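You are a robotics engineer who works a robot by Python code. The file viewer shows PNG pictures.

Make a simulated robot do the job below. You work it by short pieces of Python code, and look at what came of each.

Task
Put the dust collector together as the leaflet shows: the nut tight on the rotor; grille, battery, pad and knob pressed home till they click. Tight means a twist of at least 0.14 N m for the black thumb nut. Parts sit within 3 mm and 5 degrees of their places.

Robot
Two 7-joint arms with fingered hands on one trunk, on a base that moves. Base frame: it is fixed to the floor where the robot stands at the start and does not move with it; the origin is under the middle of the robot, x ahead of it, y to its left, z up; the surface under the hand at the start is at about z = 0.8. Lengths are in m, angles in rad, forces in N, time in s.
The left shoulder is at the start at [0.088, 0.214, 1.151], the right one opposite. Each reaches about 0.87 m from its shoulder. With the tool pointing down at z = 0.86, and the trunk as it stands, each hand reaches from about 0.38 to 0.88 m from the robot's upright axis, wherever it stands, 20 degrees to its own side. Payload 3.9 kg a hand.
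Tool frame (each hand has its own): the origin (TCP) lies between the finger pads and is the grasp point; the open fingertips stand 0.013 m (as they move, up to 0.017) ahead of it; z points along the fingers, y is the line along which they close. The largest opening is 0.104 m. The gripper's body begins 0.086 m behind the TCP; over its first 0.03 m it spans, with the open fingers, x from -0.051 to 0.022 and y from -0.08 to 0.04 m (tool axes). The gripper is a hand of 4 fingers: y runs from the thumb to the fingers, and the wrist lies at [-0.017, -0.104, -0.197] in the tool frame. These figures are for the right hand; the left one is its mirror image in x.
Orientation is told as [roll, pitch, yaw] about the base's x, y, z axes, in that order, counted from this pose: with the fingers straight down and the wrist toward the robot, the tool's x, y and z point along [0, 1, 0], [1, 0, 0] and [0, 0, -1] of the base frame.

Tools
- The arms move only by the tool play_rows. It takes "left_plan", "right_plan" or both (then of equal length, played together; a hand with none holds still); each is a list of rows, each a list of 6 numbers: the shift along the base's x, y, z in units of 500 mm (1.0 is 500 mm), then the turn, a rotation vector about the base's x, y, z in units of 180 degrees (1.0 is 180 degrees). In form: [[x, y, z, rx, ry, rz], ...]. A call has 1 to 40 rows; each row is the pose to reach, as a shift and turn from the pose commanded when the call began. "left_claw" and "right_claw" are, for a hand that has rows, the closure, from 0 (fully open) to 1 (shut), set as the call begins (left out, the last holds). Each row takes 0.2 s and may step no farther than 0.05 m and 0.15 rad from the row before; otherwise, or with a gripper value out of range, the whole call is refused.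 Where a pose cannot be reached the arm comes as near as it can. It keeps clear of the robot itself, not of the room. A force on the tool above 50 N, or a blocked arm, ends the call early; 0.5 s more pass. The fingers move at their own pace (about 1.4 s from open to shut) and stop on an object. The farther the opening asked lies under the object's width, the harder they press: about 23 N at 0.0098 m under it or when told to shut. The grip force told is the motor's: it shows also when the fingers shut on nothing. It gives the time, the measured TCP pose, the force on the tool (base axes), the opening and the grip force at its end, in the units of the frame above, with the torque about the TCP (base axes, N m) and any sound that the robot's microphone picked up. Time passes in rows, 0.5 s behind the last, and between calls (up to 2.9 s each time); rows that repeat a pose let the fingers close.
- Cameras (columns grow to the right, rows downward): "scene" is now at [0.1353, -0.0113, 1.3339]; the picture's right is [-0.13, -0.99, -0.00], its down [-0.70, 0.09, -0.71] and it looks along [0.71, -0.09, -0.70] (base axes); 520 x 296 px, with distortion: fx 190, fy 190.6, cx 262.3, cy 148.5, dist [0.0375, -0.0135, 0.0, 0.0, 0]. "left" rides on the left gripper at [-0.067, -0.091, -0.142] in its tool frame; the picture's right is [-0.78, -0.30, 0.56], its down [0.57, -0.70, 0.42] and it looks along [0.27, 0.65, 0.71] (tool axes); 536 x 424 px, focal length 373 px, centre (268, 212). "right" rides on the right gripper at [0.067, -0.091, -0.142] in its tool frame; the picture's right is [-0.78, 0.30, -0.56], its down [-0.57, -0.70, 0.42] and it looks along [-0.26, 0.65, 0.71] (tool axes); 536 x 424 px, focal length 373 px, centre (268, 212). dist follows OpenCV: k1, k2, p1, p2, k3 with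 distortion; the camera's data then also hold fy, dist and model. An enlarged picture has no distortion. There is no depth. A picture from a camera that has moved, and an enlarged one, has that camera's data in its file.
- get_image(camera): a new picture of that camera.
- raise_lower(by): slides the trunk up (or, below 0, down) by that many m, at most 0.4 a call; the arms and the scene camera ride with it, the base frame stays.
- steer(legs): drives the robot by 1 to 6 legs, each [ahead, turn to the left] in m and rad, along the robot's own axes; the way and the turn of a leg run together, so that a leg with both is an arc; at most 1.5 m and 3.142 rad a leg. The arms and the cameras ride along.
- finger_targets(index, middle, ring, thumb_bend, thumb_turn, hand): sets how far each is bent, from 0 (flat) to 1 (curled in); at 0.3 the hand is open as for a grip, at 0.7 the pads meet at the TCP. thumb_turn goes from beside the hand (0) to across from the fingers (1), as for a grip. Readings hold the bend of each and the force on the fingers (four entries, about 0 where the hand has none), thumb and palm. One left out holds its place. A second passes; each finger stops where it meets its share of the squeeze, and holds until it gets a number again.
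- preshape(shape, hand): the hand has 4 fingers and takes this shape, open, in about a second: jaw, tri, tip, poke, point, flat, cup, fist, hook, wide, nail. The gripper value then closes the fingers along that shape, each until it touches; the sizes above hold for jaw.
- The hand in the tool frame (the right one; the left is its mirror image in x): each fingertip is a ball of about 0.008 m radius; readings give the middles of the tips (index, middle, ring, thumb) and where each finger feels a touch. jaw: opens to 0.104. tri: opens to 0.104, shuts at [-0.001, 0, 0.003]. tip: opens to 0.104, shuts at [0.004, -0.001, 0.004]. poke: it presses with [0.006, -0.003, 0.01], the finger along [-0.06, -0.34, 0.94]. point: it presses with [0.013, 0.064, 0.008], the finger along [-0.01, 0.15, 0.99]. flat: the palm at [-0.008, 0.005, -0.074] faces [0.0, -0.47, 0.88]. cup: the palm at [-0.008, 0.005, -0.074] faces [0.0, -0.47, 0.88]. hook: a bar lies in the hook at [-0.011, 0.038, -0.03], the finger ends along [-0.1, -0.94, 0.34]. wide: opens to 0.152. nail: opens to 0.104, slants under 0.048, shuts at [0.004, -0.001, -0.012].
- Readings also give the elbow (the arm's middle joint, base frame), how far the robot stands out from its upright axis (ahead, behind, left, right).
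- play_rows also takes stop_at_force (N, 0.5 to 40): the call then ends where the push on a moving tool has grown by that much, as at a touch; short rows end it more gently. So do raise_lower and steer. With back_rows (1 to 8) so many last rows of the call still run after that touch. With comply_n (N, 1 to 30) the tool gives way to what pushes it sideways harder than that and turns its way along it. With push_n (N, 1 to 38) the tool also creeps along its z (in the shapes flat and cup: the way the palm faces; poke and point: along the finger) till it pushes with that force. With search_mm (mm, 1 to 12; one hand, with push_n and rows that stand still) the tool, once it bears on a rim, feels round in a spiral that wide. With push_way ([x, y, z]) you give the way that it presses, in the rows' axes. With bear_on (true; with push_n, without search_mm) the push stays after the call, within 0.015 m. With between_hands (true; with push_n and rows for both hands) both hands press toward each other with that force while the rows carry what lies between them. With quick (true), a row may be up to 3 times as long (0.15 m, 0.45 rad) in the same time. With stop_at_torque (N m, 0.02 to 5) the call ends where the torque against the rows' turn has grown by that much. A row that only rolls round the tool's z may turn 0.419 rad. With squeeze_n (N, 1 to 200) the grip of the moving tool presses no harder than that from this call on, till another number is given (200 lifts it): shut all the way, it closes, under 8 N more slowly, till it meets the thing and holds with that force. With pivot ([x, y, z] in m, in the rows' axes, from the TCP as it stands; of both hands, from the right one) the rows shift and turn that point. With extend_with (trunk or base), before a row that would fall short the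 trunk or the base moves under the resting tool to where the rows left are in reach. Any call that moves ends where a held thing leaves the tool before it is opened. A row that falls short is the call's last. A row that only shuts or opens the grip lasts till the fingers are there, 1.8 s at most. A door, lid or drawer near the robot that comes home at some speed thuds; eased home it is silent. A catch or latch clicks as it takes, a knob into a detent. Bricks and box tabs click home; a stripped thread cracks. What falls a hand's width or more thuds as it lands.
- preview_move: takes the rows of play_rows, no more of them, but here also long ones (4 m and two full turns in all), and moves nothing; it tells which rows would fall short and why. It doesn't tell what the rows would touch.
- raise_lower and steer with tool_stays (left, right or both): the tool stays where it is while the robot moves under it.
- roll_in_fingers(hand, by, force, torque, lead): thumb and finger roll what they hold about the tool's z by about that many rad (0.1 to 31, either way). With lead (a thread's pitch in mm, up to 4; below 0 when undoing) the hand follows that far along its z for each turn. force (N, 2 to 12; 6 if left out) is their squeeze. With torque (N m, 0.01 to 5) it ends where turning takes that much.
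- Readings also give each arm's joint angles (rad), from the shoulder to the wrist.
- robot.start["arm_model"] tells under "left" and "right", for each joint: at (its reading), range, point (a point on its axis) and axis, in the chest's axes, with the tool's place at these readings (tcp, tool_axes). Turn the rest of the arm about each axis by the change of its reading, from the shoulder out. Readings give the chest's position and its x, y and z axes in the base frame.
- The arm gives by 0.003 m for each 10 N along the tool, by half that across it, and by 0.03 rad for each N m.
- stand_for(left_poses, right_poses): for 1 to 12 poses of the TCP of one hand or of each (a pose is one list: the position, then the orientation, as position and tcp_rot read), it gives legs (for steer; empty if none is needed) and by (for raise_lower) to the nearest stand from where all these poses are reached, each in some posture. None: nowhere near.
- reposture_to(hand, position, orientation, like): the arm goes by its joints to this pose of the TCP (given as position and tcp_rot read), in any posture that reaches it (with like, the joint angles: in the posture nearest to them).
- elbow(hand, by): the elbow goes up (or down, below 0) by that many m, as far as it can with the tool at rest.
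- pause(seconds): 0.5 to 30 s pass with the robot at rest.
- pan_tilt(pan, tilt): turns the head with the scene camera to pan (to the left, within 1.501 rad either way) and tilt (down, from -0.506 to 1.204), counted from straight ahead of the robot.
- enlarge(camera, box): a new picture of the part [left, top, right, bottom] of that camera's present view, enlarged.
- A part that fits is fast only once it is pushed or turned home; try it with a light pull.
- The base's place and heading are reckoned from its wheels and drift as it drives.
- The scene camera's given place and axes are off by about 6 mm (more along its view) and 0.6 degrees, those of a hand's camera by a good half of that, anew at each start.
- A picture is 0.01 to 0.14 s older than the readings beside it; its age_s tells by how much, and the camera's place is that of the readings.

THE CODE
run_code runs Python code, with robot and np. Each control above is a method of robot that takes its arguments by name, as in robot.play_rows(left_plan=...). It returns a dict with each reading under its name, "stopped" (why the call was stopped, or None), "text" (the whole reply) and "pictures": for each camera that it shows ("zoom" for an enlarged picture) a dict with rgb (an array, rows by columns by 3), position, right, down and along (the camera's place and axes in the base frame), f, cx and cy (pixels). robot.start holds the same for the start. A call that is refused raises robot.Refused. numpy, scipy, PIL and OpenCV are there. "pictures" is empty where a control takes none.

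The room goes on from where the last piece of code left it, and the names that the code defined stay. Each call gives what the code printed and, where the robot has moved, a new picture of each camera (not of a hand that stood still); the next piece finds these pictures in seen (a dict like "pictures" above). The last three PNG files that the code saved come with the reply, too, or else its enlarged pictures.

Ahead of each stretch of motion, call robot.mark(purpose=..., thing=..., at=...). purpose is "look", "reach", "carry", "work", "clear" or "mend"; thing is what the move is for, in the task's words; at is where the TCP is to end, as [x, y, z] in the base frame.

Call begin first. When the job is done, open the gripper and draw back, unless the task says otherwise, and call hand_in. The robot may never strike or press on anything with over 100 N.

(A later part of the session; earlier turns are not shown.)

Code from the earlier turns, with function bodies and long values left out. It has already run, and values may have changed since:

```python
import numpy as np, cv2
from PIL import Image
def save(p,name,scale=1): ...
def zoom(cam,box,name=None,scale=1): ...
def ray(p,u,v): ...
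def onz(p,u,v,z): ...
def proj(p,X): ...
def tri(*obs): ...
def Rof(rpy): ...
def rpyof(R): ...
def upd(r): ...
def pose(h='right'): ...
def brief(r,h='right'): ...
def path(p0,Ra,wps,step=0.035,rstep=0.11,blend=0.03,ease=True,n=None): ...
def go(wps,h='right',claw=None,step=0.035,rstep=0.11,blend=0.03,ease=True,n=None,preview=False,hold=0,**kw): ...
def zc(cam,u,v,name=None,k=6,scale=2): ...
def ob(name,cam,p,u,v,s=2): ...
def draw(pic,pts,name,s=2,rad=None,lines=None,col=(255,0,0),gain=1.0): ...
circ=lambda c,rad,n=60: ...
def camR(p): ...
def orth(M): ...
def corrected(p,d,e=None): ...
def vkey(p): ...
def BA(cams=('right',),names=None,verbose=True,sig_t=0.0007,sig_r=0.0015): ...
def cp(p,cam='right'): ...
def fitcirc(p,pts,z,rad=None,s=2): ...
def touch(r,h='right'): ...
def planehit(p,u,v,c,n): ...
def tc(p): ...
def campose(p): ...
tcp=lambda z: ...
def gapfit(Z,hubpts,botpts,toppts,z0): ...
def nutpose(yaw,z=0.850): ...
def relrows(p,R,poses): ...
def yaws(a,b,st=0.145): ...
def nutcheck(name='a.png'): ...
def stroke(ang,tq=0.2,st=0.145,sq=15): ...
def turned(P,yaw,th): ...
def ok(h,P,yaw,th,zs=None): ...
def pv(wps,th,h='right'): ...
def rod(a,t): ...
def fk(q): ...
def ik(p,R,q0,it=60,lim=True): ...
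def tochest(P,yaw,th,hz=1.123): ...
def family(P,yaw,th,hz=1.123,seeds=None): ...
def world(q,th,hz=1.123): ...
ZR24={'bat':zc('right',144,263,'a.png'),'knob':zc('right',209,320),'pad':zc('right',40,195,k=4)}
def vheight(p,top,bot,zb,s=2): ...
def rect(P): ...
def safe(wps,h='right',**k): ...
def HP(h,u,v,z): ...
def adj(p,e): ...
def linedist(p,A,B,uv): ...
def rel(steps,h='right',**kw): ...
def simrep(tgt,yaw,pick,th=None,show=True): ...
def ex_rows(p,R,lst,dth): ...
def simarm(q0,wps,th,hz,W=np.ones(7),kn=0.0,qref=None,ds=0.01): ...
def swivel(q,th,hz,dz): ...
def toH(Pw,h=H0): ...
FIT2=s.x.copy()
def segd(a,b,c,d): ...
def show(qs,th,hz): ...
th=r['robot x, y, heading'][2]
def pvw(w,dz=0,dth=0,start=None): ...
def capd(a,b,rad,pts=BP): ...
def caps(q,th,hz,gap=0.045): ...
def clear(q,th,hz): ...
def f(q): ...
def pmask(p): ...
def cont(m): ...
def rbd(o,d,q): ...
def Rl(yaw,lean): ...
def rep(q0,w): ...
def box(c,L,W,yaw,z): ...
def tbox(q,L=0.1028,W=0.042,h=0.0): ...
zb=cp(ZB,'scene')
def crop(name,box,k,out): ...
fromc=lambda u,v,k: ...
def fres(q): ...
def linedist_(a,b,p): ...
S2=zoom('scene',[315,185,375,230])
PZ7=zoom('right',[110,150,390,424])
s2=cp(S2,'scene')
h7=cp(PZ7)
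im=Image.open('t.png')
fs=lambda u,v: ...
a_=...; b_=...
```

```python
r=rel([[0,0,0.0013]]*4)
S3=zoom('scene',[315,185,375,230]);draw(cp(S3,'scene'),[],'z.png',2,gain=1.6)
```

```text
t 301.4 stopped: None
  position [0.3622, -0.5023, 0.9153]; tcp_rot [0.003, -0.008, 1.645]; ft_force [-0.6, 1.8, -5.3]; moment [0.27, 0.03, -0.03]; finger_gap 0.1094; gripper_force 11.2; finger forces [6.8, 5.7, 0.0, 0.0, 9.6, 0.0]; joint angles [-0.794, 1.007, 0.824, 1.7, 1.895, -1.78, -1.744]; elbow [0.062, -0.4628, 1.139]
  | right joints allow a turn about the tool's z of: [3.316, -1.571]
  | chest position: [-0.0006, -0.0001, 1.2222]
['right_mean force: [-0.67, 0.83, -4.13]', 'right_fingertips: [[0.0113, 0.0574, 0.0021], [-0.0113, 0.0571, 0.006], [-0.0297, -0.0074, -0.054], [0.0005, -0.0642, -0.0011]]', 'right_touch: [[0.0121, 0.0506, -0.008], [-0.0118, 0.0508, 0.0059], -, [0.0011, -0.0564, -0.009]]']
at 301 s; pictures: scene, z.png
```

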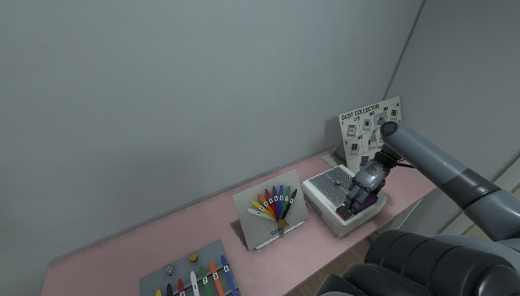

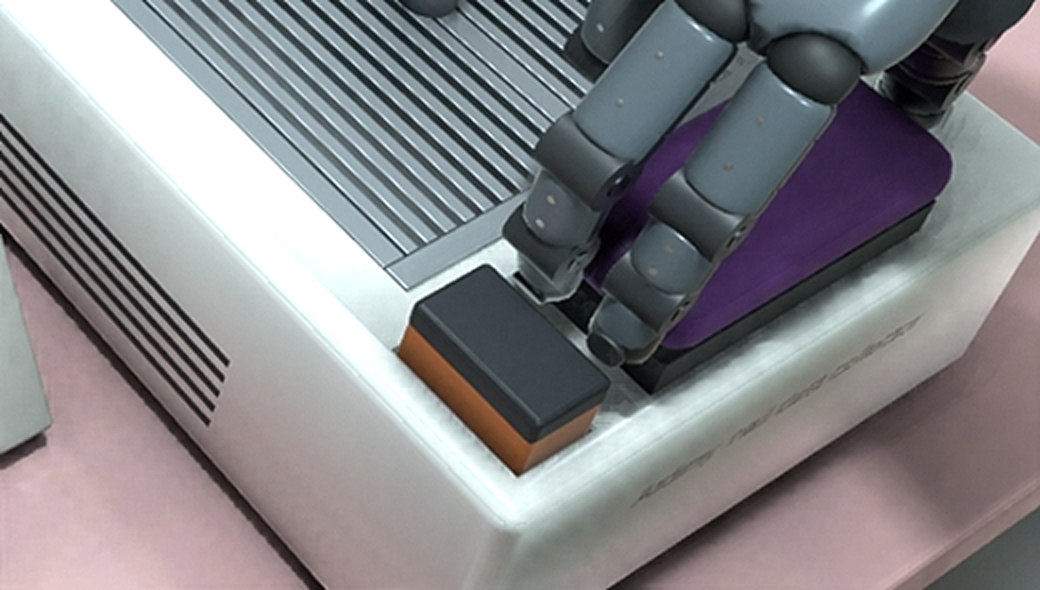

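```python
q0=np.array(r['right_joint angles']);hz=1.2222
K=np.array([0.6165,-0.324,0.816]);PK=HP(FIT2,-0.1035,-0.0855,0.8885+0.016);print(PK)
for yaw in (1.3,1.45,1.6):
  for ypl in (0.3,):
    print('yaw',yaw)
    w=[((0.365,-0.50,0.97),[0,0,1.64]),((0.52,-0.42,1.01),[0,0,yaw]),((0.61,-0.335,0.99),[0,0,yaw]),(K+[0,0,0.07],[0,0,yaw]),(K,[0,0,yaw]),(K+[0,0,0.1],[0,0,yaw]),((0.60,-0.37,1.0),[0,0,yaw]),((0.47,-0.53,0.99),[0,0,0.8]),(PK+[0,0,0.03],[0,0,ypl]),(PK,[0,0,ypl])]
    qs=rep(q0,w);print({k:round(float(capd(*v)),3) for k,v in caps(qs[4],th,hz,0.045).items()});print(pvw(w))
save(ZR24['knob'],'k.png',2)
```

```text
[ 0.36827544 -0.59044091  0.9045    ]
yaw 1.3
   [ 0.36 -0.5   0.97] [-0.83  1.04  0.96  1.75  1.97 -1.85 -1.65] elb [ 0.06 -0.47  1.15] marg 0.16 0.179 ring 0.286 wrist
   [ 0.52 -0.42  1.01] [-0.53  1.31  0.7   1.68  1.99 -1.52 -1.15] elb [ 0.16 -0.48  1.18] marg 0.48 0.083 mid 0.136 ring
   [ 0.61 -0.33  0.99] [-0.01  1.42  0.13  1.57  1.97 -1.35 -1.05] elb [ 0.25 -0.46  1.18] marg 0.66 0.073 thumb 0.04 ring
   [ 0.62 -0.32  0.89] [ 0.07  1.26 -0.07  1.48  1.84 -1.24 -1.14] elb [ 0.26 -0.44  1.13] marg 0.77 0.041 thumb 0.033 ring
   [ 0.62 -0.32  0.82] [ 0.12  1.14 -0.17  1.35  1.78 -1.19 -1.25] elb [ 0.26 -0.42  1.1 ] marg 0.82 0.024 cam 0.033 ring
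   [ 0.62 -0.32  0.92] [ 0.05  1.31 -0.02  1.52  1.88 -1.26 -1.11] elb [ 0.25 -0.45  1.15] marg 0.74 0.044 thumb 0.033 ring
   [ 0.6  -0.37  1.  ] [-0.09  1.45  0.22  1.51  2.02 -1.4  -1.12] elb [ 0.24 -0.46  1.19] marg 0.61 0.087 idx 0.053 ring
   [ 0.47 -0.53  0.99] [-0.81  1.13  0.94  1.65  1.89 -1.37 -0.98] elb [ 0.09 -0.48  1.17] marg 0.34 0.154 idx 0.193 ring
   [ 0.37 -0.59  0.93] [-1.04  0.8   1.01  1.82  1.7  -1.12 -0.74] elb [-0.02 -0.44  1.15] marg 0.12 0.234 idx 0.299 mid
   [ 0.37 -0.59  0.9 ] [-1.    0.78  0.94  1.79  1.68 -1.08 -0.78] elb [-0.01 -0.44  1.14] marg 0.15 0.225 idx 0.299 mid
{'fore': 0.061, 'elb': 0.164, 'wrist': 0.063, 'flange': 0.046, 'palm': 0.051, 'thumb': 0.064, 'cam': 0.024, 'idx': 0.084, 'mid': 0.103, 'ring': 0.122}
every row is in reach
yaw 1.45
   [ 0.36 -0.5   0.97] [-0.83  1.04  0.96  1.75  1.97 -1.85 -1.65] elb [ 0.06 -0.47  1.15] marg 0.16 0.179 ring 0.286 wrist
   [ 0.52 -0.42  1.01] [-0.46  1.35  0.63  1.61  2.04 -1.6  -1.29] elb [ 0.18 -0.48  1.18] marg 0.4 0.082 mid 0.138 ring
   [ 0.61 -0.34  0.99] [ 0.11  1.39  0.06  1.5   1.98 -1.47 -1.18] elb [ 0.26 -0.45  1.18] marg 0.54 0.077 thumb 0.043 ring
   [ 0.62 -0.32  0.89] [ 0.16  1.23 -0.11  1.41  1.85 -1.36 -1.29] elb [ 0.27 -0.43  1.13] marg 0.65 0.046 thumb 0.035 ring
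   [ 0.62 -0.32  0.82] [ 0.2   1.11 -0.19  1.27  1.78 -1.3  -1.4 ] elb [ 0.28 -0.41  1.1 ] marg 0.7 0.036 cam 0.035 ring
   [ 0.62 -0.32  0.92] [ 0.15  1.28 -0.07  1.44  1.88 -1.39 -1.25] elb [ 0.27 -0.44  1.14] marg 0.62 0.05 thumb 0.035 ring
   [ 0.6  -0.37  1.  ] [ 0.04  1.43  0.13  1.44  2.03 -1.52 -1.25] elb [ 0.25 -0.45  1.19] marg 0.49 0.083 idx 0.055 ring
   [ 0.47 -0.53  0.99] [-0.82  1.14  0.94  1.65  1.9  -1.36 -0.99] elb [ 0.09 -0.48  1.17] marg 0.33 0.154 idx 0.193 ring
   [ 0.37 -0.59  0.93] [-1.05  0.81  1.    1.82  1.71 -1.11 -0.75] elb [-0.02 -0.44  1.15] marg 0.1 0.234 idx 0.299 mid
   [ 0.37 -0.59  0.9 ] [-1.02  0.79  0.93  1.79  1.69 -1.06 -0.78] elb [-0.01 -0.44  1.14] marg 0.14 0.225 idx 0.299 mid
{'fore': 0.065, 'elb': 0.149, 'wrist': 0.074, 'flange': 0.055, 'palm': 0.057, 'thumb': 0.068, 'cam': 0.036, 'idx': 0.08, 'mid': 0.1, 'ring': 0.121}
every row is in reach
yaw 1.6
   [ 0.36 -0.5   0.97] [-0.83  1.04  0.96  1.75  1.97 -1.85 -1.65] elb [ 0.06 -0.47  1.15] marg 0.16 0.179 ring 0.286 wrist
   [ 0.52 -0.42  1.01] [-0.39  1.39  0.55  1.55  2.07 -1.68 -1.42] elb [ 0.19 -0.47  1.19] marg 0.33 0.083 mid 0.135 wrist
   [ 0.61 -0.34  0.99] [ 0.21  1.36 -0.    1.43  1.97 -1.59 -1.31] elb [ 0.28 -0.44  1.17] marg 0.42 0.078 idx 0.038 wrist
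   [ 0.62 -0.32  0.89] [ 0.24  1.2  -0.14  1.33  1.84 -1.48 -1.43] elb [ 0.29 -0.42  1.13] marg 0.53 0.051 thumb 0.032 wrist
   [ 0.62 -0.32  0.82] [ 0.28  1.09 -0.23  1.18  1.77 -1.42 -1.54] elb [ 0.3 -0.4  1.1] marg 0.59 0.047 cam 0.034 wrist
   [ 0.62 -0.32  0.92] [ 0.24  1.24 -0.11  1.37  1.88 -1.5  -1.38] elb [ 0.28 -0.43  1.14] marg 0.5 0.054 idx 0.032 wrist
   [ 0.6  -0.37  1.  ] [ 0.16  1.4   0.05  1.37  2.01 -1.64 -1.38] elb [ 0.27 -0.45  1.18] marg 0.37 0.079 idx 0.051 wrist
   [ 0.47 -0.53  0.99] [-0.83  1.15  0.94  1.65  1.9  -1.35 -0.99] elb [ 0.09 -0.48  1.17] marg 0.32 0.154 idx 0.193 ring
   [ 0.37 -0.59  0.93] [-1.06  0.81  1.    1.82  1.72 -1.1  -0.75] elb [-0.02 -0.44  1.15] marg 0.09 0.234 idx 0.299 mid
   [ 0.37 -0.59  0.9 ] [-1.02  0.8   0.93  1.79  1.7  -1.06 -0.78] elb [-0.01 -0.44  1.14] marg 0.13 0.225 idx 0.299 mid
{'fore': 0.066, 'elb': 0.134, 'wrist': 0.085, 'flange': 0.063, 'palm': 0.062, 'thumb': 0.072, 'cam': 0.047, 'idx': 0.076, 'mid': 0.096, 'ring': 0.118}
every row is in reach
at 301 s; pictures: scene, k.png
```

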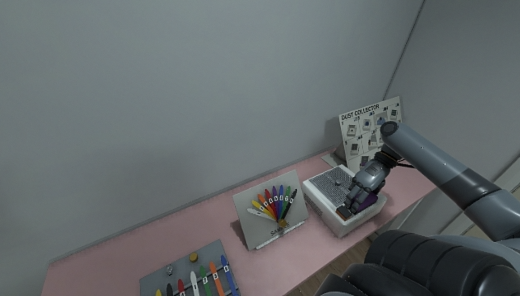

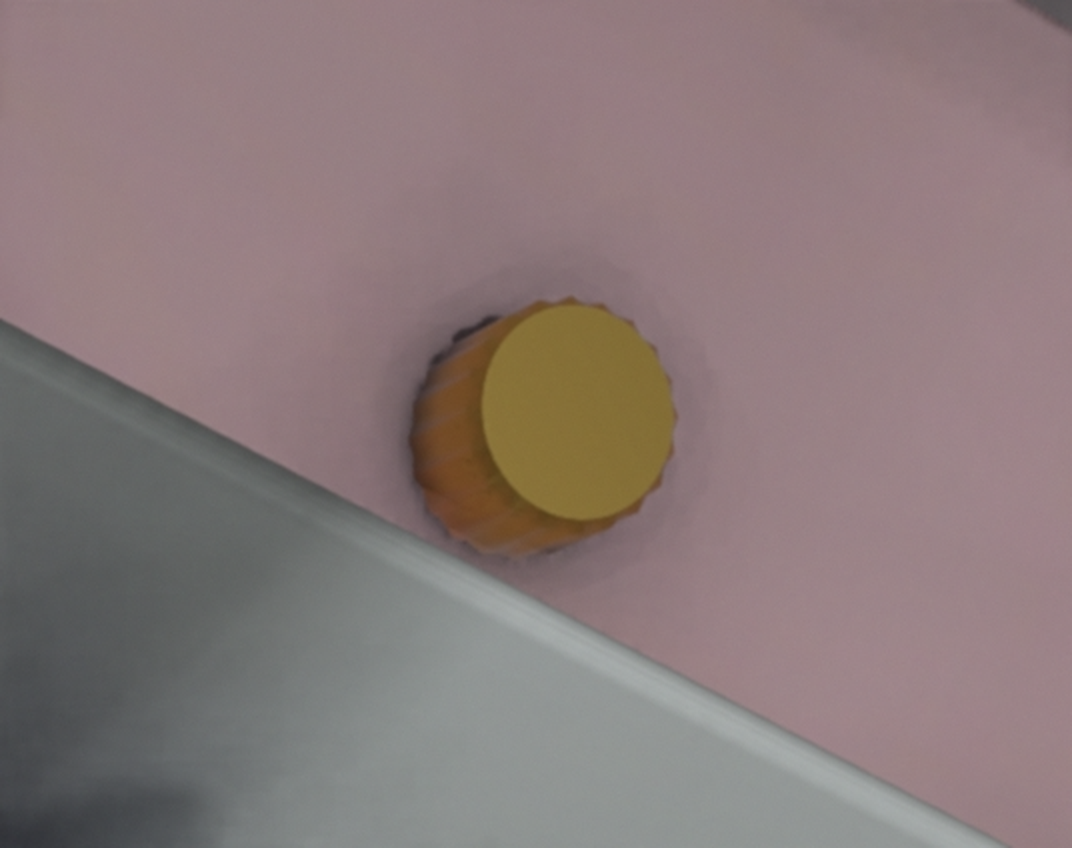

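```python
robot.mark(purpose='clear',thing='pad',at=[0.365,-0.50,0.96])
r=upd(robot.finger_targets(index=0.29,middle=0.29,thumb_bend=0.22,hand='right'));brief(r);touch(r)
assert max(r['right_finger forces'])<2.5
r=rel([[0,0,0.005],[0,0,0.018],[0.003,0.001,0.04]])
robot.mark(purpose='reach',thing='knob',at=K.tolist())
r=safe([((0.40,-0.485,0.985),[0,0,1.62]),((0.53,-0.43,1.01),[0,0,1.5]),((0.61,-0.335,0.99),[0,0,1.5]),(K+[0,0,0.05],[0,0,1.5])],claw=0.55);touch(r)
q=np.array(r['right_joint angles']);hz=r['chest position'][2];print(clear(q,th,hz),r['right_shape'],r['right_bend']);rep(q,[(K,[0,0,1.5])])
S4=zoom('scene',[315,185,375,230]);draw(cp(S4,'scene'),[],'z.png',2,gain=1.4)
p=robot.get_image(camera='right')['pictures']['right'];uv=proj(cp(p),K);KZ=zc('right',*uv,'k.png',4)
```

```text
t 302.7 stopped: None
  position [0.3639, -0.5033, 0.9164]; tcp_rot [-0.001, 0.003, 1.644]; ft_force [0.7, 0.1, -0.7]; moment [-0.05, 0.01, -0.01]; finger_gap 0.1239; gripper_force 0.1; finger forces [0.0, 0.0, 0.0, 0.1, 0.0, 0.0]; joint angles [-0.799, 1.007, 0.827, 1.709, 1.89, -1.775, -1.74]; elbow [0.0629, -0.4657, 1.1349]
  | chest position: [-0.001, 0.0002, 1.2222]
['right_mean force: [0.05, -0.34, -0.87]', 'right_fingertips: [[0.0137, 0.0626, 0.0009], [-0.0107, 0.062, 0.0038], [-0.0297, -0.0074, -0.054], [-0.0021, -0.075, -0.006]]']
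t 303.8 stopped: None
  position [0.3652, -0.5005, 0.9559]; tcp_rot [-0.001, 0.005, 1.646]; ft_force [-0.6, 1.0, -0.3]; moment [0.0, -0.02, 0.0]; finger_gap 0.1117; gripper_force 0.0; finger forces [0.1, 0.0, 0.0, 0.1, 0.0, 0.1]; joint angles [-0.817, 1.028, 0.923, 1.742, 1.943, -1.838, -1.674]; elbow [0.0629, -0.4675, 1.147]
  | right joints allow a turn about the tool's z of: [3.316, -1.571]
  | chest position: [-0.0009, 0.0005, 1.2222]
['right_fingertips: [[0.0118, 0.06, 0.002], [-0.0111, 0.0628, 0.0045], [-0.0297, -0.0074, -0.054], [-0.0015, -0.066, -0.0018]]']
t 307.4 stopped: None
  position [0.6168, -0.3215, 0.8674]; tcp_rot [0.008, -0.006, 1.496]; ft_force [-0.4, 0.2, 0.6]; moment [0.0, 0.03, -0.01]; finger_gap 0.046; gripper_force 0.1; finger forces [0.0, 0.0, 0.0, 0.0, 0.0, 0.1]; joint angles [0.202, 1.182, -0.141, 1.335, 1.827, -1.393, -1.363]; elbow [0.2791, -0.4214, 1.1205]
  | right joints allow a turn about the tool's z of: [3.142, -1.92]
  | chest position: [-0.0007, 0.0001, 1.2223]
['right_fingertips: [[0.0091, 0.0302, 0.0037], [-0.0105, 0.0311, 0.0038], [-0.0297, -0.0074, -0.054], [-0.0003, -0.0315, 0.0033]]']
(np.float64(0.04910323049505272), 'thumb', np.float64(0.03499128148666998), 'ring') tri [0.52, 0.52, 0.95, 0.53, 1.0]
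   [ 0.62 -0.32  0.82] [ 0.23  1.1  -0.2   1.24  1.77 -1.35 -1.45] elb [ 0.28 -0.41  1.1 ] marg 0.66 0.04 cam 0.036 ring
at 307 s; pictures: scene, right, z.png, k.png
```

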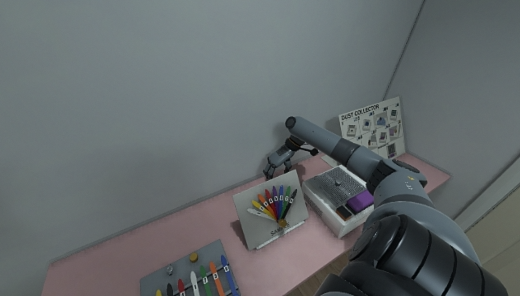

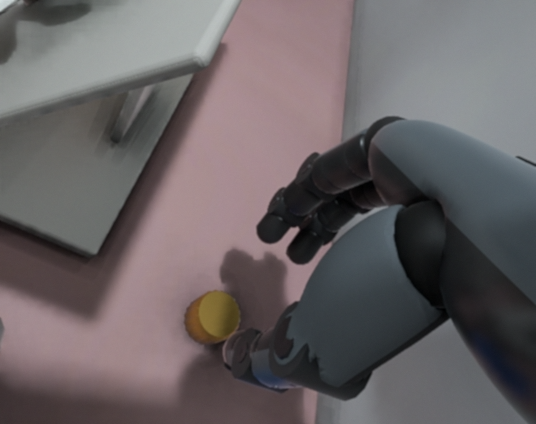

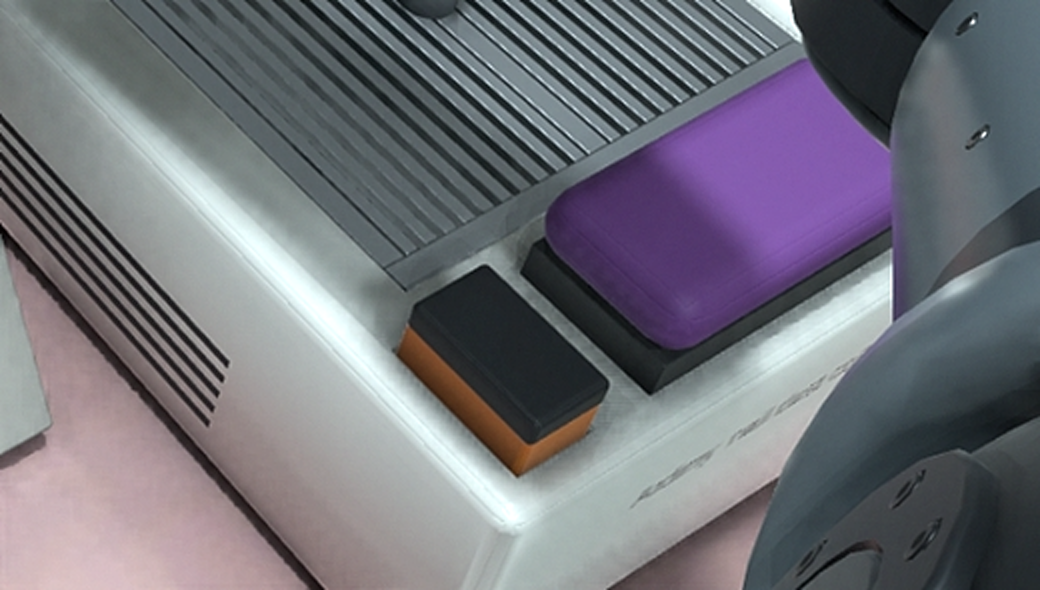

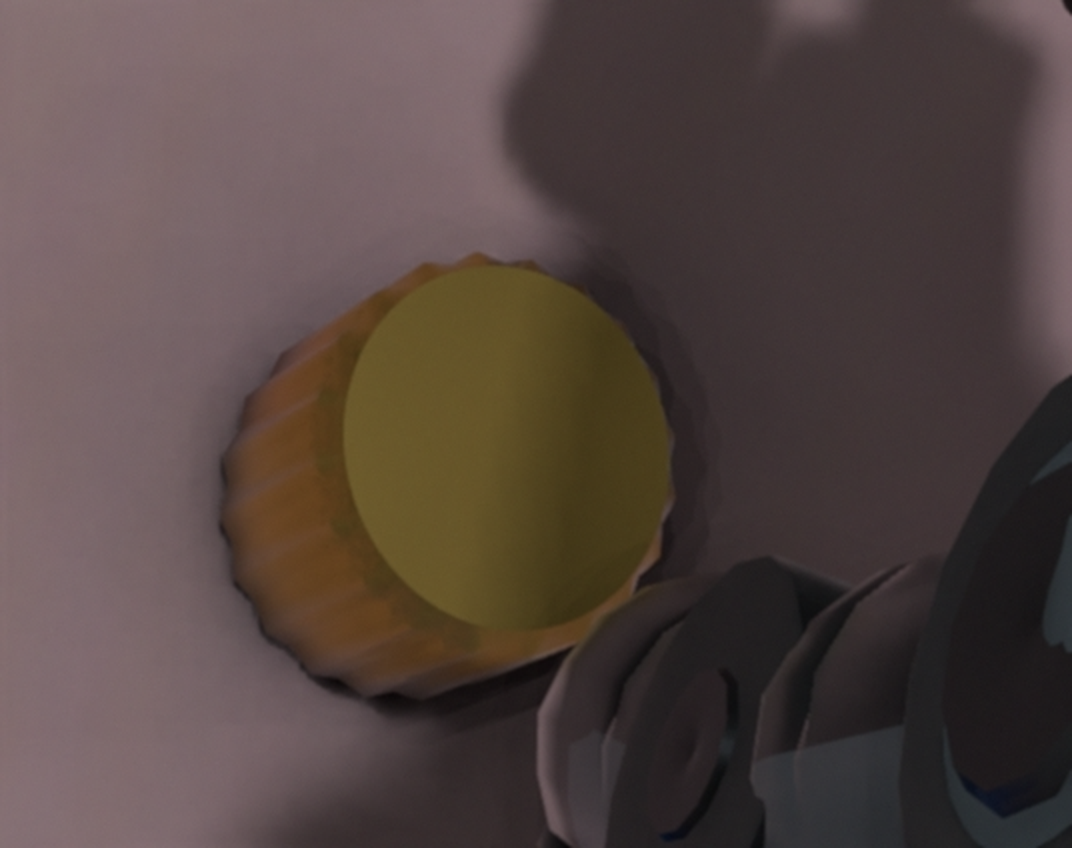

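```python
k=cp(KZ);top=[(343,440),(380,320),(490,265),(590,300),(655,385),(671,470),(640,570),(530,630),(420,598),(362,520)]
bot=[(222,470),(221,525),(234,580),(263,633),(309,676),(365,697),(420,699)]
print('bottom',fitcirc(k,bot,0.8))
for z in (0.814,0.816,0.818,0.82): 
    print(z,fitcirc(k,top,z)[:2], fitcirc(cp(ZR24['knob']),[(482,405),(510,335),(575,305),(640,340),(673,425),(650,490),(585,520),(510,485)],z)[:2])
print(fitcirc(k,bot,0.8,0.0138),onz(cp(p),95,255,0.8),campose(KZ)[0],pose()[0])
```

```text
bottom (array([ 0.61432939, -0.32750266,  0.8       ]), np.float64(0.01339747261134321), array([ 0.04, -0.04, -0.05,  0.02,  0.08, -0.05, -0.  ]))
0.814 (array([ 0.61610589, -0.32507466,  0.814     ]), np.float64(0.012811334416301225)) (array([ 0.61567835, -0.3283296 ,  0.814     ]), np.float64(0.012565227674363293))
0.816 (array([ 0.61535866, -0.32595067,  0.816     ]), np.float64(0.012676685638601132)) (array([ 0.6148223, -0.3276804,  0.816    ]), np.float64(0.01251421980657612))
0.818 (array([ 0.61461143, -0.32682667,  0.818     ]), np.float64(0.012542036860901122)) (array([ 0.61396626, -0.32703121,  0.818     ]), np.float64(0.012463211938788911))
0.82 (array([ 0.6138642 , -0.32770267,  0.82      ]), np.float64(0.012407388083200995)) (array([ 0.61311021, -0.32638202,  0.82      ]), np.float64(0.012412204071001723))
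(array([ 0.61451624, -0.32706403,  0.8       ]), 0.0138, array([-0.07, -0.06, -0.  ,  0.09,  0.13, -0.06, -0.12])) [ 0.5427138  -0.32197664  0.8       ] [ 0.61668425 -0.3233772   0.86584067] [ 0.6168 -0.3215  0.8674]
at 307 s; pictures: none, as the robot has not moved
```

```python
P_,R_=campose(robot.get_image(camera='right')['pictures']['right']);print(P_,rpyof(R_))
KT=np.array([0.6133,-0.3275,0.817]);dd=KT-P_
robot.mark(purpose='reach',thing='knob',at=KT.tolist())
r=rel([[dd[0]*a_,dd[1]*a_,dd[2]*b_] for a_,b_ in ((0.5,0.15),(0.9,0.4),(1,0.65),(1,0.87),(1,1))],stop_at_force=5)
KZ2=zoom('right',[190,200,380,350]);print(campose(KZ2)[0])
draw(cp(KZ2),[],'k.png',2,lines=[circ((0.6143,-0.3271,0.8185),0.0125)],gain=1.5)
```

```text
[ 0.61668425 -0.3233772   0.86584067] [ 0.006873   -0.00656426  1.49706112]
t 309.7 stopped: None
  position [0.6121, -0.3282, 0.8177]; tcp_rot [0.007, -0.006, 1.498]; ft_force [-0.2, 0.1, -0.3]; moment [0.02, 0.01, -0.01]; finger_gap 0.046; gripper_force 0.0; finger forces [0.0, 0.0, 0.1, 0.1, 0.0, 0.0]; joint angles [0.213, 1.105, -0.182, 1.241, 1.782, -1.36, -1.45]; elbow [0.2817, -0.4112, 1.0993]
  | right joints allow a turn about the tool's z of: [4.712, -1.92]
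  | chest position: [-0.0006, -0.0, 1.2223]
['right_fingertips: [[0.0091, 0.0302, 0.0037], [-0.0105, 0.0311, 0.0038], [-0.0297, -0.0074, -0.054], [-0.0003, -0.0315, 0.0033]]']
[ 0.61277884 -0.3284045   0.81725103]
at 310 s; pictures: scene, right, k.png
```

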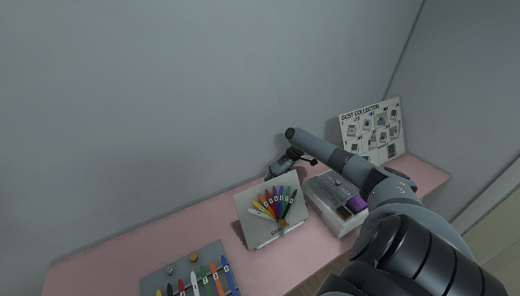

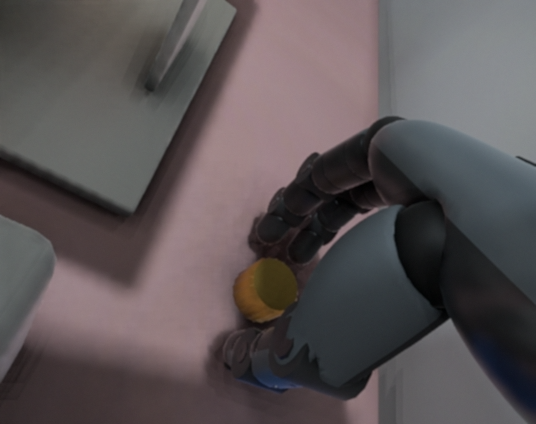

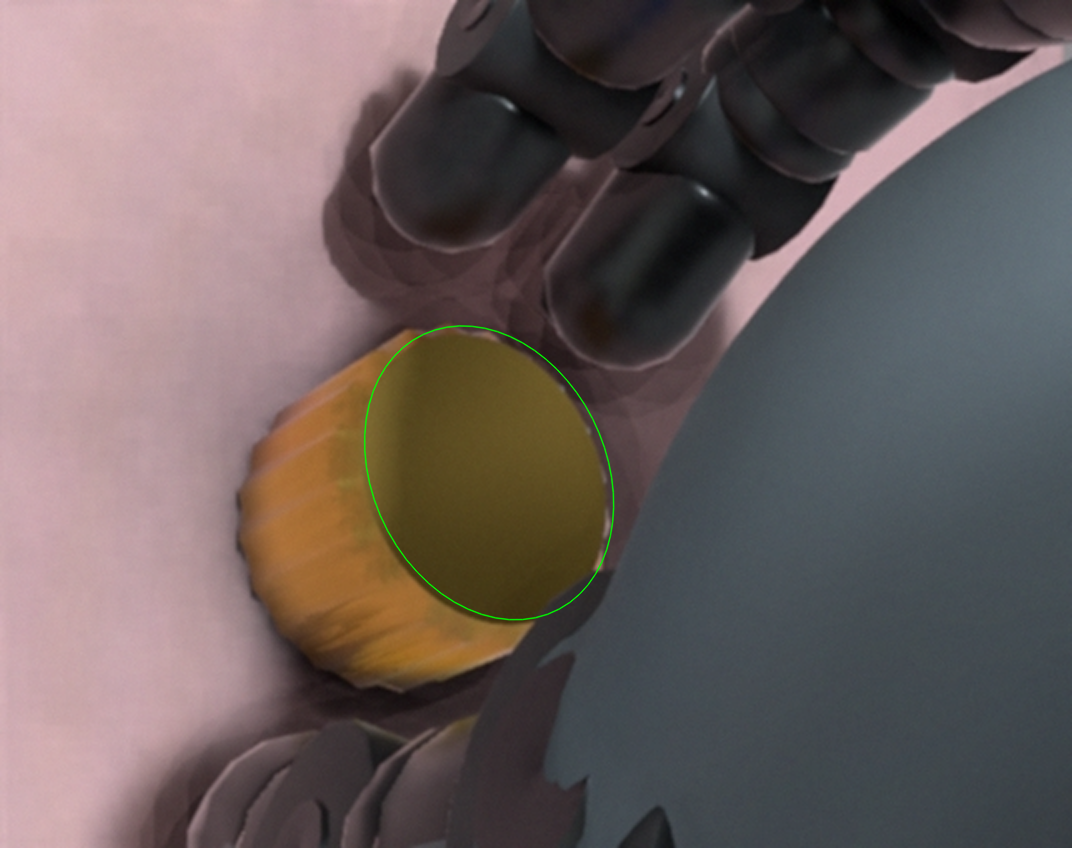

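```python
r=rel([[0,0,0]],right_claw=1.0,squeeze_n=16)
assert r['right_finger_gap']>0.015
robot.mark(purpose='carry',thing='knob',at=[0.368,-0.590,0.93])
r=rel([[0,0,0.005],[0,0,0.015],[0.001,0,0.03],[0.002,0,0.045]])
KZ3=zoom('right',[190,200,380,350]);draw(tc(KZ3),[],'k.png',2,lines=[circ((-0.001,0.001,-0.0012),0.0125),circ((-0.001,0.001,0.0172),0.0135)],gain=1.5)
```

```text
t 311.2 stopped: None
  position [0.6122, -0.3284, 0.8173]; tcp_rot [0.007, -0.005, 1.498]; ft_force [0.6, -0.7, 0.1]; moment [0.01, 0.0, 0.02]; finger_gap 0.0202; gripper_force 15.7; finger forces [6.1, 6.9, 0.1, 0.0, 12.3, 0.0]; joint angles [0.215, 1.105, -0.182, 1.239, 1.78, -1.36, -1.45]; elbow [0.2817, -0.4112, 1.0993]
  | right joints allow a turn about the tool's z of: [4.712, -1.92]
  | chest position: [-0.0006, -0.0001, 1.2223]
['right_mean force: [0.08, 0.03, 0.0]', 'right_fingertips: [[0.0083, 0.0163, 0.0035], [-0.0111, 0.0178, 0.0044], [-0.0299, -0.0071, -0.0552], [0.0004, -0.0181, 0.0027]]', 'right_touch: [[0.0042, 0.0133, 0.0028], [-0.0105, 0.0137, 0.0047], -, [-0.0015, -0.0127, 0.0038]]']
t 312.5 stopped: None
  position [0.6161, -0.3281, 0.8635]; tcp_rot [0.007, -0.005, 1.496]; ft_force [0.2, 0.5, -0.2]; moment [0.01, -0.01, -0.02]; finger_gap 0.0181; gripper_force 15.9; finger forces [6.9, 8.2, 0.0, 0.0, 14.7, 0.1]; joint angles [0.19, 1.173, -0.122, 1.328, 1.817, -1.401, -1.375]; elbow [0.2776, -0.421, 1.1159]
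  | right joints allow a turn about the tool's z of: [3.142, -1.92]
  | chest position: [-0.0008, 0.0001, 1.2223]
['right_fingertips: [[0.0083, 0.0163, 0.0035], [-0.0111, 0.0178, 0.0044], [-0.0305, -0.0041, -0.0652], [0.0004, -0.0181, 0.0027]]', 'right_touch: [[0.0046, 0.0124, 0.0031], [-0.0103, 0.0133, 0.0041], -, [-0.0017, -0.0126, 0.0029]]']
at 313 s; pictures: scene, right, k.png
```

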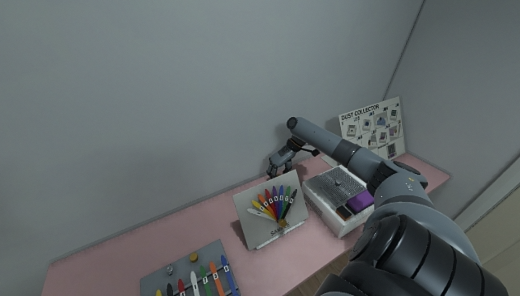

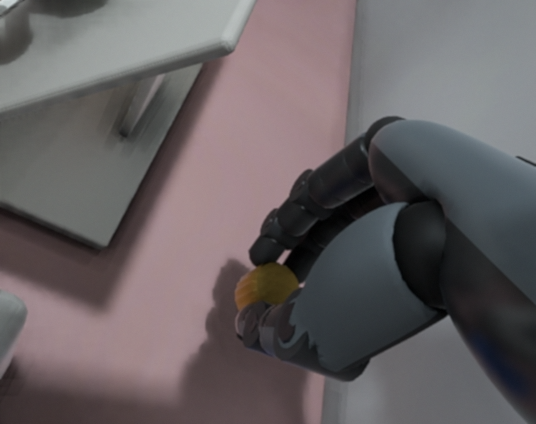

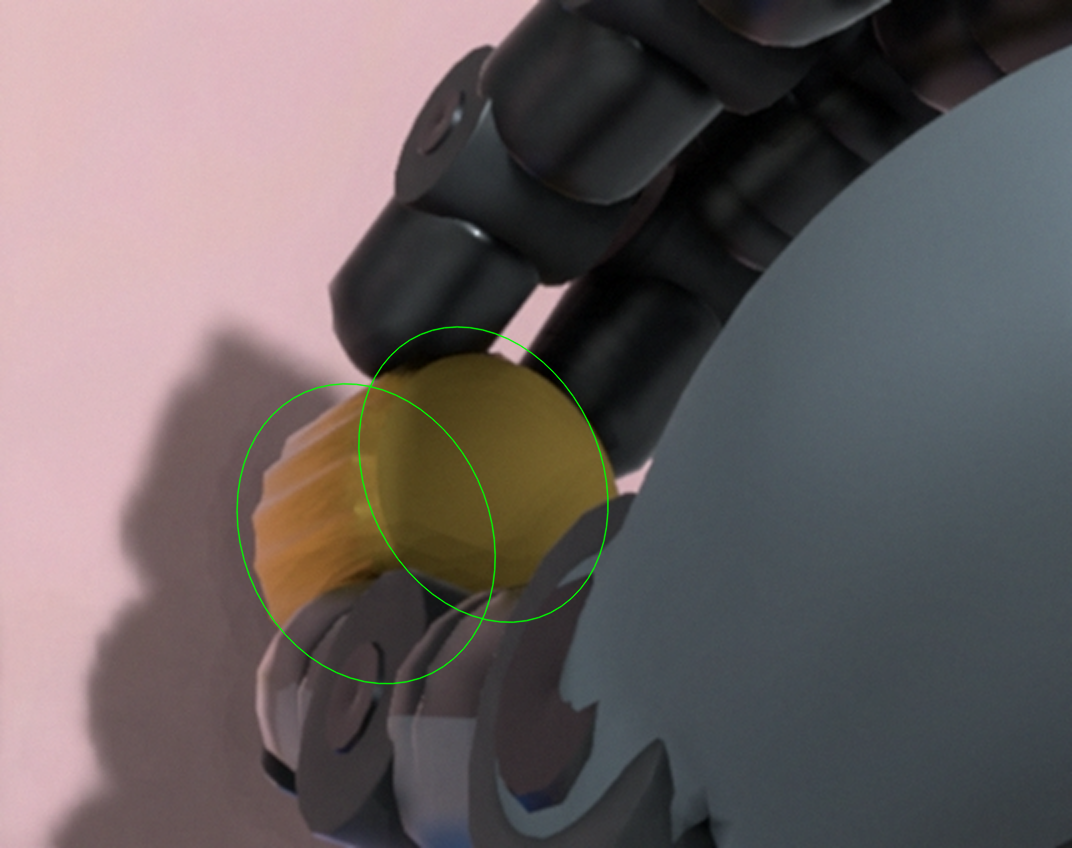

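```python
t3=tc(KZ3)
tp=[(377,470),(390,405),(420,372),(480,353),(525,364),(590,425),(617,490)]
for z in(-0.0012,):print(fitcirc(t3,tp,z,0.0125))
print(fitcirc(t3,[(254,518),(256,570),(275,623),(264,472)],0.0172,0.0135))
kb=np.array([-0.0034,0.0,0.0172])
PEG=HP(FIT2,-0.1033,-0.0855,0.8885)
Rk=Rof([0,0,0.3]);Pk=PEG-Rk@kb;print(Pk)
robot.mark(purpose='carry',thing='knob',at=Pk.tolist())
r=safe([((0.616,-0.335,0.93),[0,0,1.5]),((0.60,-0.38,0.995),[0,0,1.45]),((0.47,-0.53,0.99),[0,0,0.8]),((0.385,-0.582,0.965),[0,0,0.36]),(Pk+[0,0,0.028],Rk)],step=0.03,rstep=0.1);touch(r)
robot.get_image(camera='scene');robot.get_image(camera='right')
KZ4=zoom('right',[150,220,380,402]);draw(cp(KZ4),[PEG+[0,0,0.011]],'k.png',2,lines=[circ(PEG,0.003)],gain=1.3)
S5=zoom('scene',[345,170,405,215]);draw(cp(S5,'scene'),[PEG+[0,0,0.011]],'z.png',2,lines=[circ(PEG,0.003)],gain=1.4)
```

```text
(array([-0.00325492, -0.00032877, -0.0012    ]), 0.0125, array([-0.17,  0.04, -0.11,  0.01,  0.13, -0.06, -0.19]))
(array([-0.00320655, -0.00014971,  0.0172    ]), 0.0135, array([-0.09,  0.  ,  0.03,  0.07]))
[ 0.36747015 -0.58717837  0.9057    ]
t 317.0 stopped: None
  position [0.3668, -0.5878, 0.933]; tcp_rot [-0.001, -0.003, 0.306]; ft_force [-0.5, 0.8, -0.7]; moment [-0.01, 0.02, -0.02]; finger_gap 0.0178; gripper_force 15.3; finger forces [6.8, 8.1, 0.1, 0.0, 14.2, 0.0]; joint angles [-0.876, 0.688, 1.051, 1.845, 1.557, -1.274, -0.74]; elbow [-0.0097, -0.4233, 1.1027]
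  | right joints allow a turn about the tool's z of: [2.269, -2.618]
  | chest position: [-0.0007, -0.0001, 1.2227]
['right_fingertips: [[0.0083, 0.0163, 0.0035], [-0.0111, 0.0178, 0.0044], [-0.0305, -0.0041, -0.0652], [0.0014, -0.0176, 0.0033]]', 'right_touch: [[0.0038, 0.0119, 0.0048], [-0.0101, 0.0138, 0.0028], -, [-0.0007, -0.0126, 0.003]]']
at 317 s; pictures: scene, right, k.png, z.png
```

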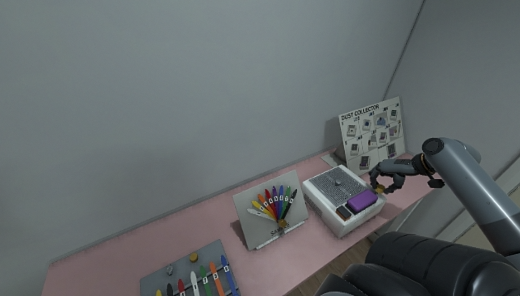

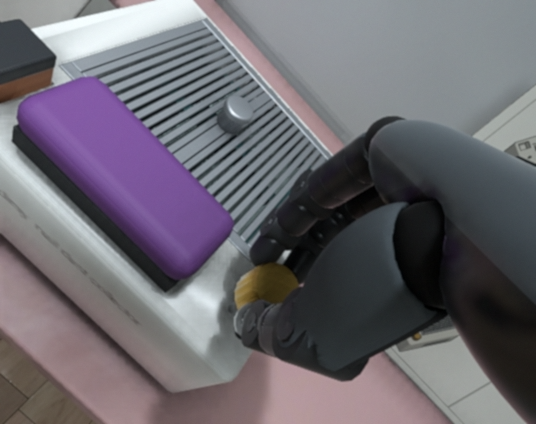

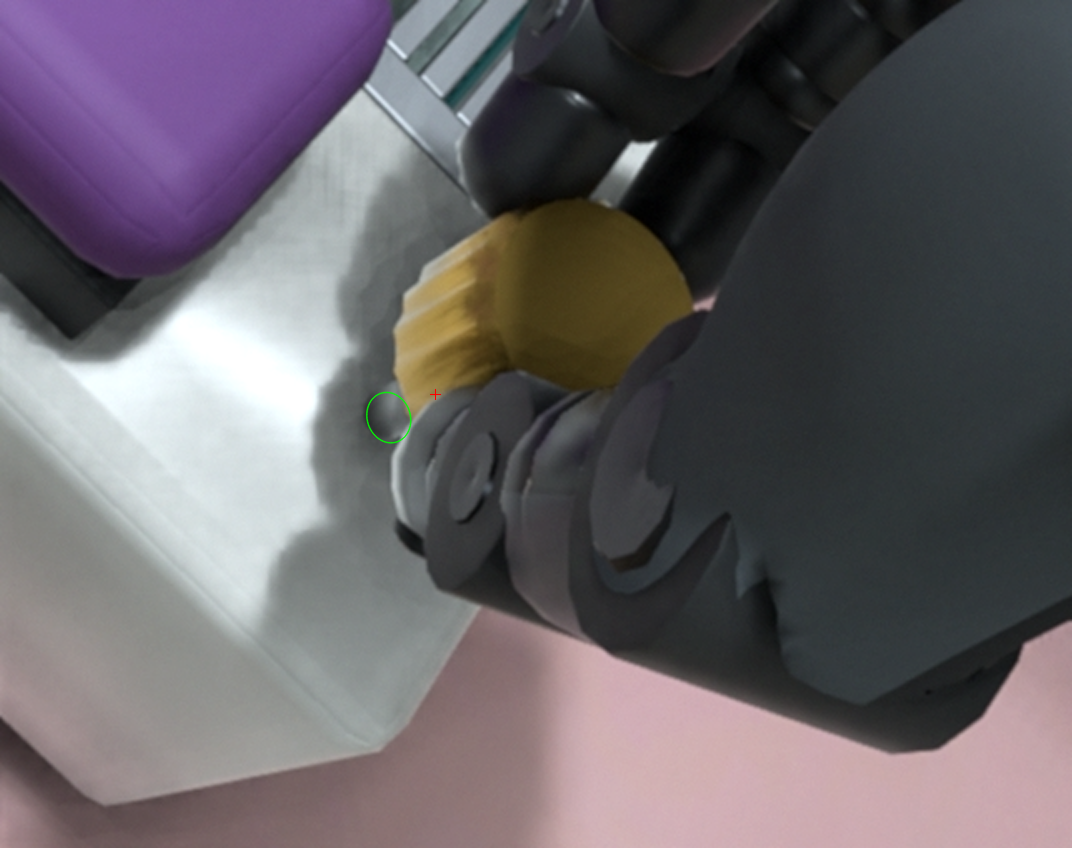

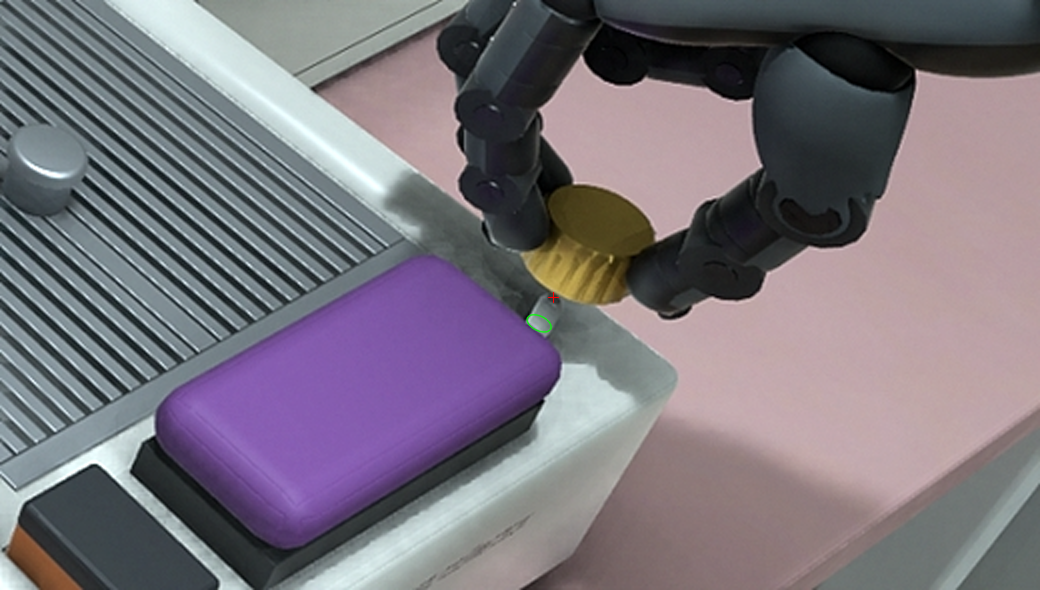

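```python
KZ5=zoom('right',[205,270,281,330]);k5=cp(KZ5)
P_,R_=campose(KZ5);kc=P_+R_@np.array([-0.0032,-0.0002,0.0172]);print('TCP',P_,rpyof(R_),'knob bottom',kc,np.round(toH(kc,FIT2),4))
draw(k5,[],'k.png',2,lines=[circ(PEG,0.003),circ(kc,0.0135)],gain=1.5)
s5=cp(S5,'scene');draw(s5,[],'t.png',6,lines=[circ(PEG,0.003),circ(kc,0.0135),circ(kc+[0,0,0.0184],0.0125)],gain=1.4);crop('t.png',(1500,500,2040,1080),2,'s.png')
```

```text
TCP [ 0.36629373 -0.58704845  0.93342986] [-0.0020108  -0.00324619  0.30581336] knob bottom [ 0.36713006 -0.59017636  0.91623578] [-0.1046 -0.0852  0.9162]
at 317 s; pictures: k.png, s.png
```

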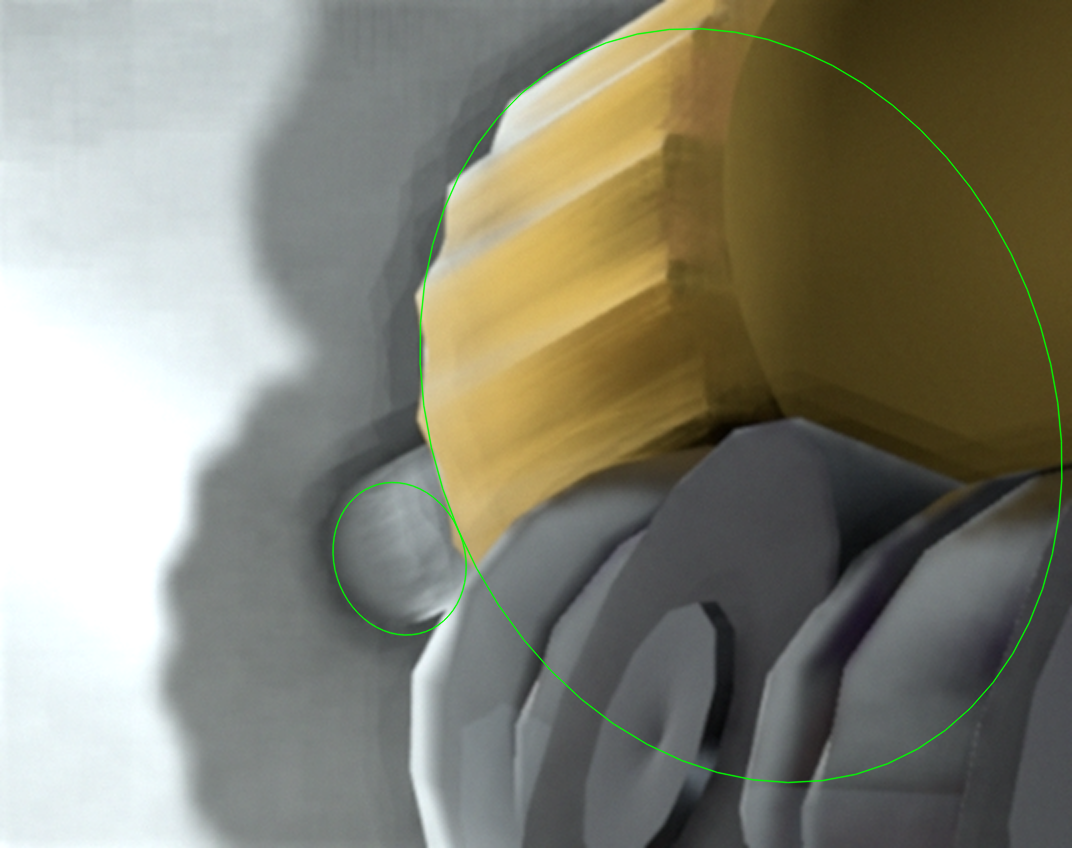

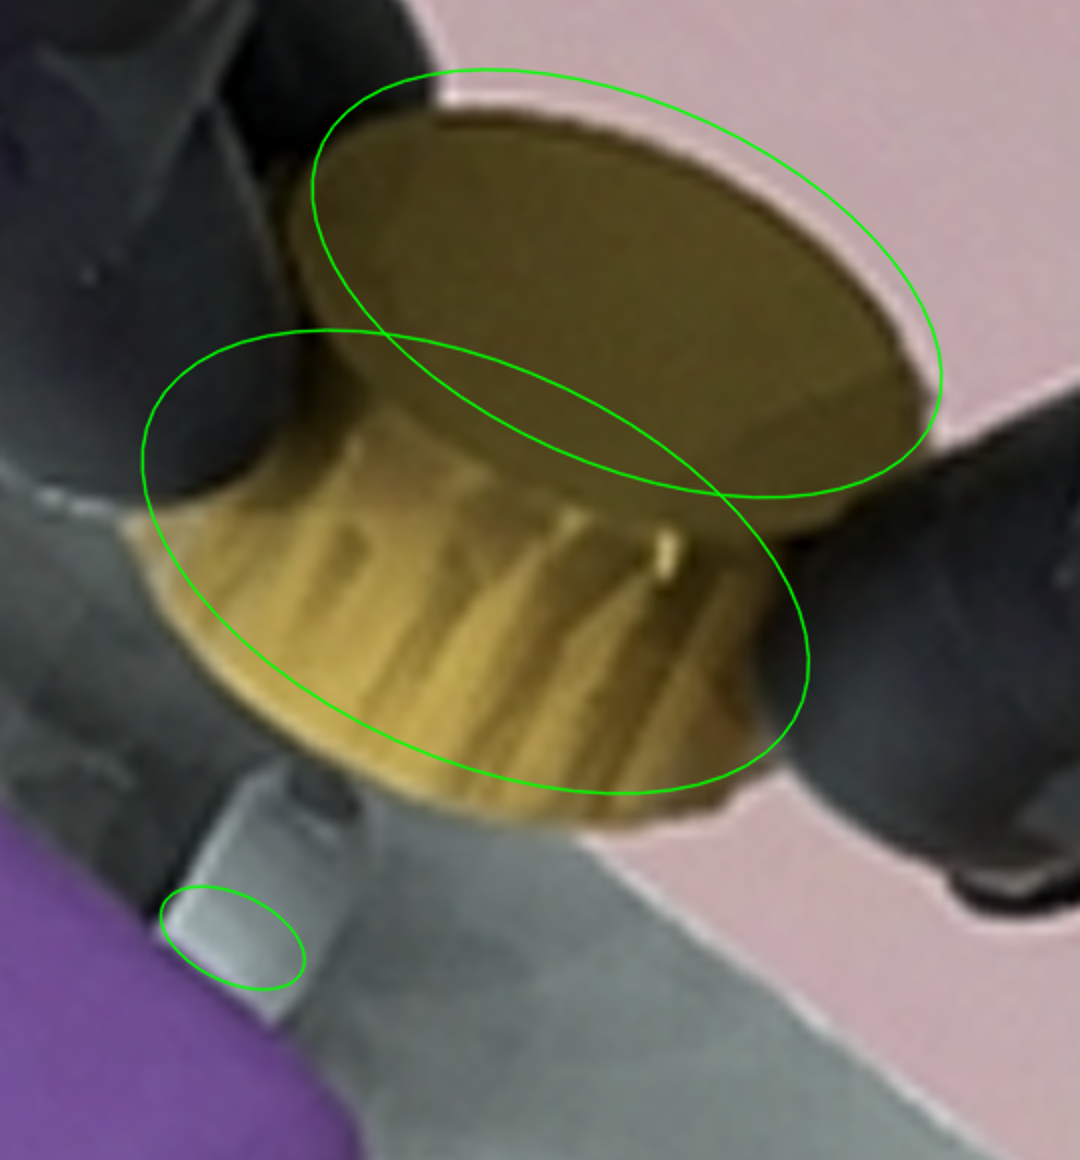

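```python
robot.mark(purpose='carry',thing='knob',at=[0.3674,-0.5872,0.906])
dx,dy=0.0011,-0.0002
r=rel([[dx,dy,-0.004],[dx,dy,-0.009],[dx,dy,-0.013]]+[[dx,dy,-z] for z in np.arange(0.015,0.0311,0.002)],stop_at_force=4)
KZ6=zoom('right',[150,220,380,402]);print(campose(KZ6)[0]);draw(cp(KZ6),[],'k.png',2,lines=[circ(PEG,0.0135)],gain=1.3)
S6=zoom('scene',[345,170,405,215]);draw(cp(S6,'scene'),[],'z.png',2,gain=1.4)
```

```text
t 319.8 stopped: stopped in row 11 (right hand): the force on the tool changed by as much as was asked; the commanded pose now lies on the row's line, as far along as the tool got
  position [0.3675, -0.587, 0.9079]; tcp_rot [-0.003, -0.004, 0.301]; ft_force [-0.6, 1.9, -1.7]; moment [0.0, -0.01, 0.02]; finger_gap 0.0184; gripper_force 15.7; finger forces [7.5, 8.3, 0.0, 0.0, 15.2, 0.0]; joint angles [-0.852, 0.667, 1.0, 1.82, 1.525, -1.237, -0.766]; elbow [-0.0086, -0.4164, 1.0908]
  | right joints allow a turn about the tool's z of: [4.538, -2.618]
  | chest position: [-0.001, 0.0018, 1.2237]
  | heard: snap
  | stopped in row 11 (right hand): the force on the tool changed by as much as was asked; the commanded pose now lies on the row's line, as far along as the tool got
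['right_fingertips: [[0.0083, 0.0163, 0.0035], [-0.0111, 0.0178, 0.0044], [-0.0305, -0.0041, -0.0652], [0.0001, -0.0182, 0.0039]]', 'right_touch: [[0.0042, 0.0119, 0.0042], [-0.01, 0.0132, 0.004], -, [-0.0011, -0.0125, 0.0032]]']
[ 0.36785723 -0.58613968  0.90733409]
at 320 s; pictures: scene, right, k.png, z.png
```

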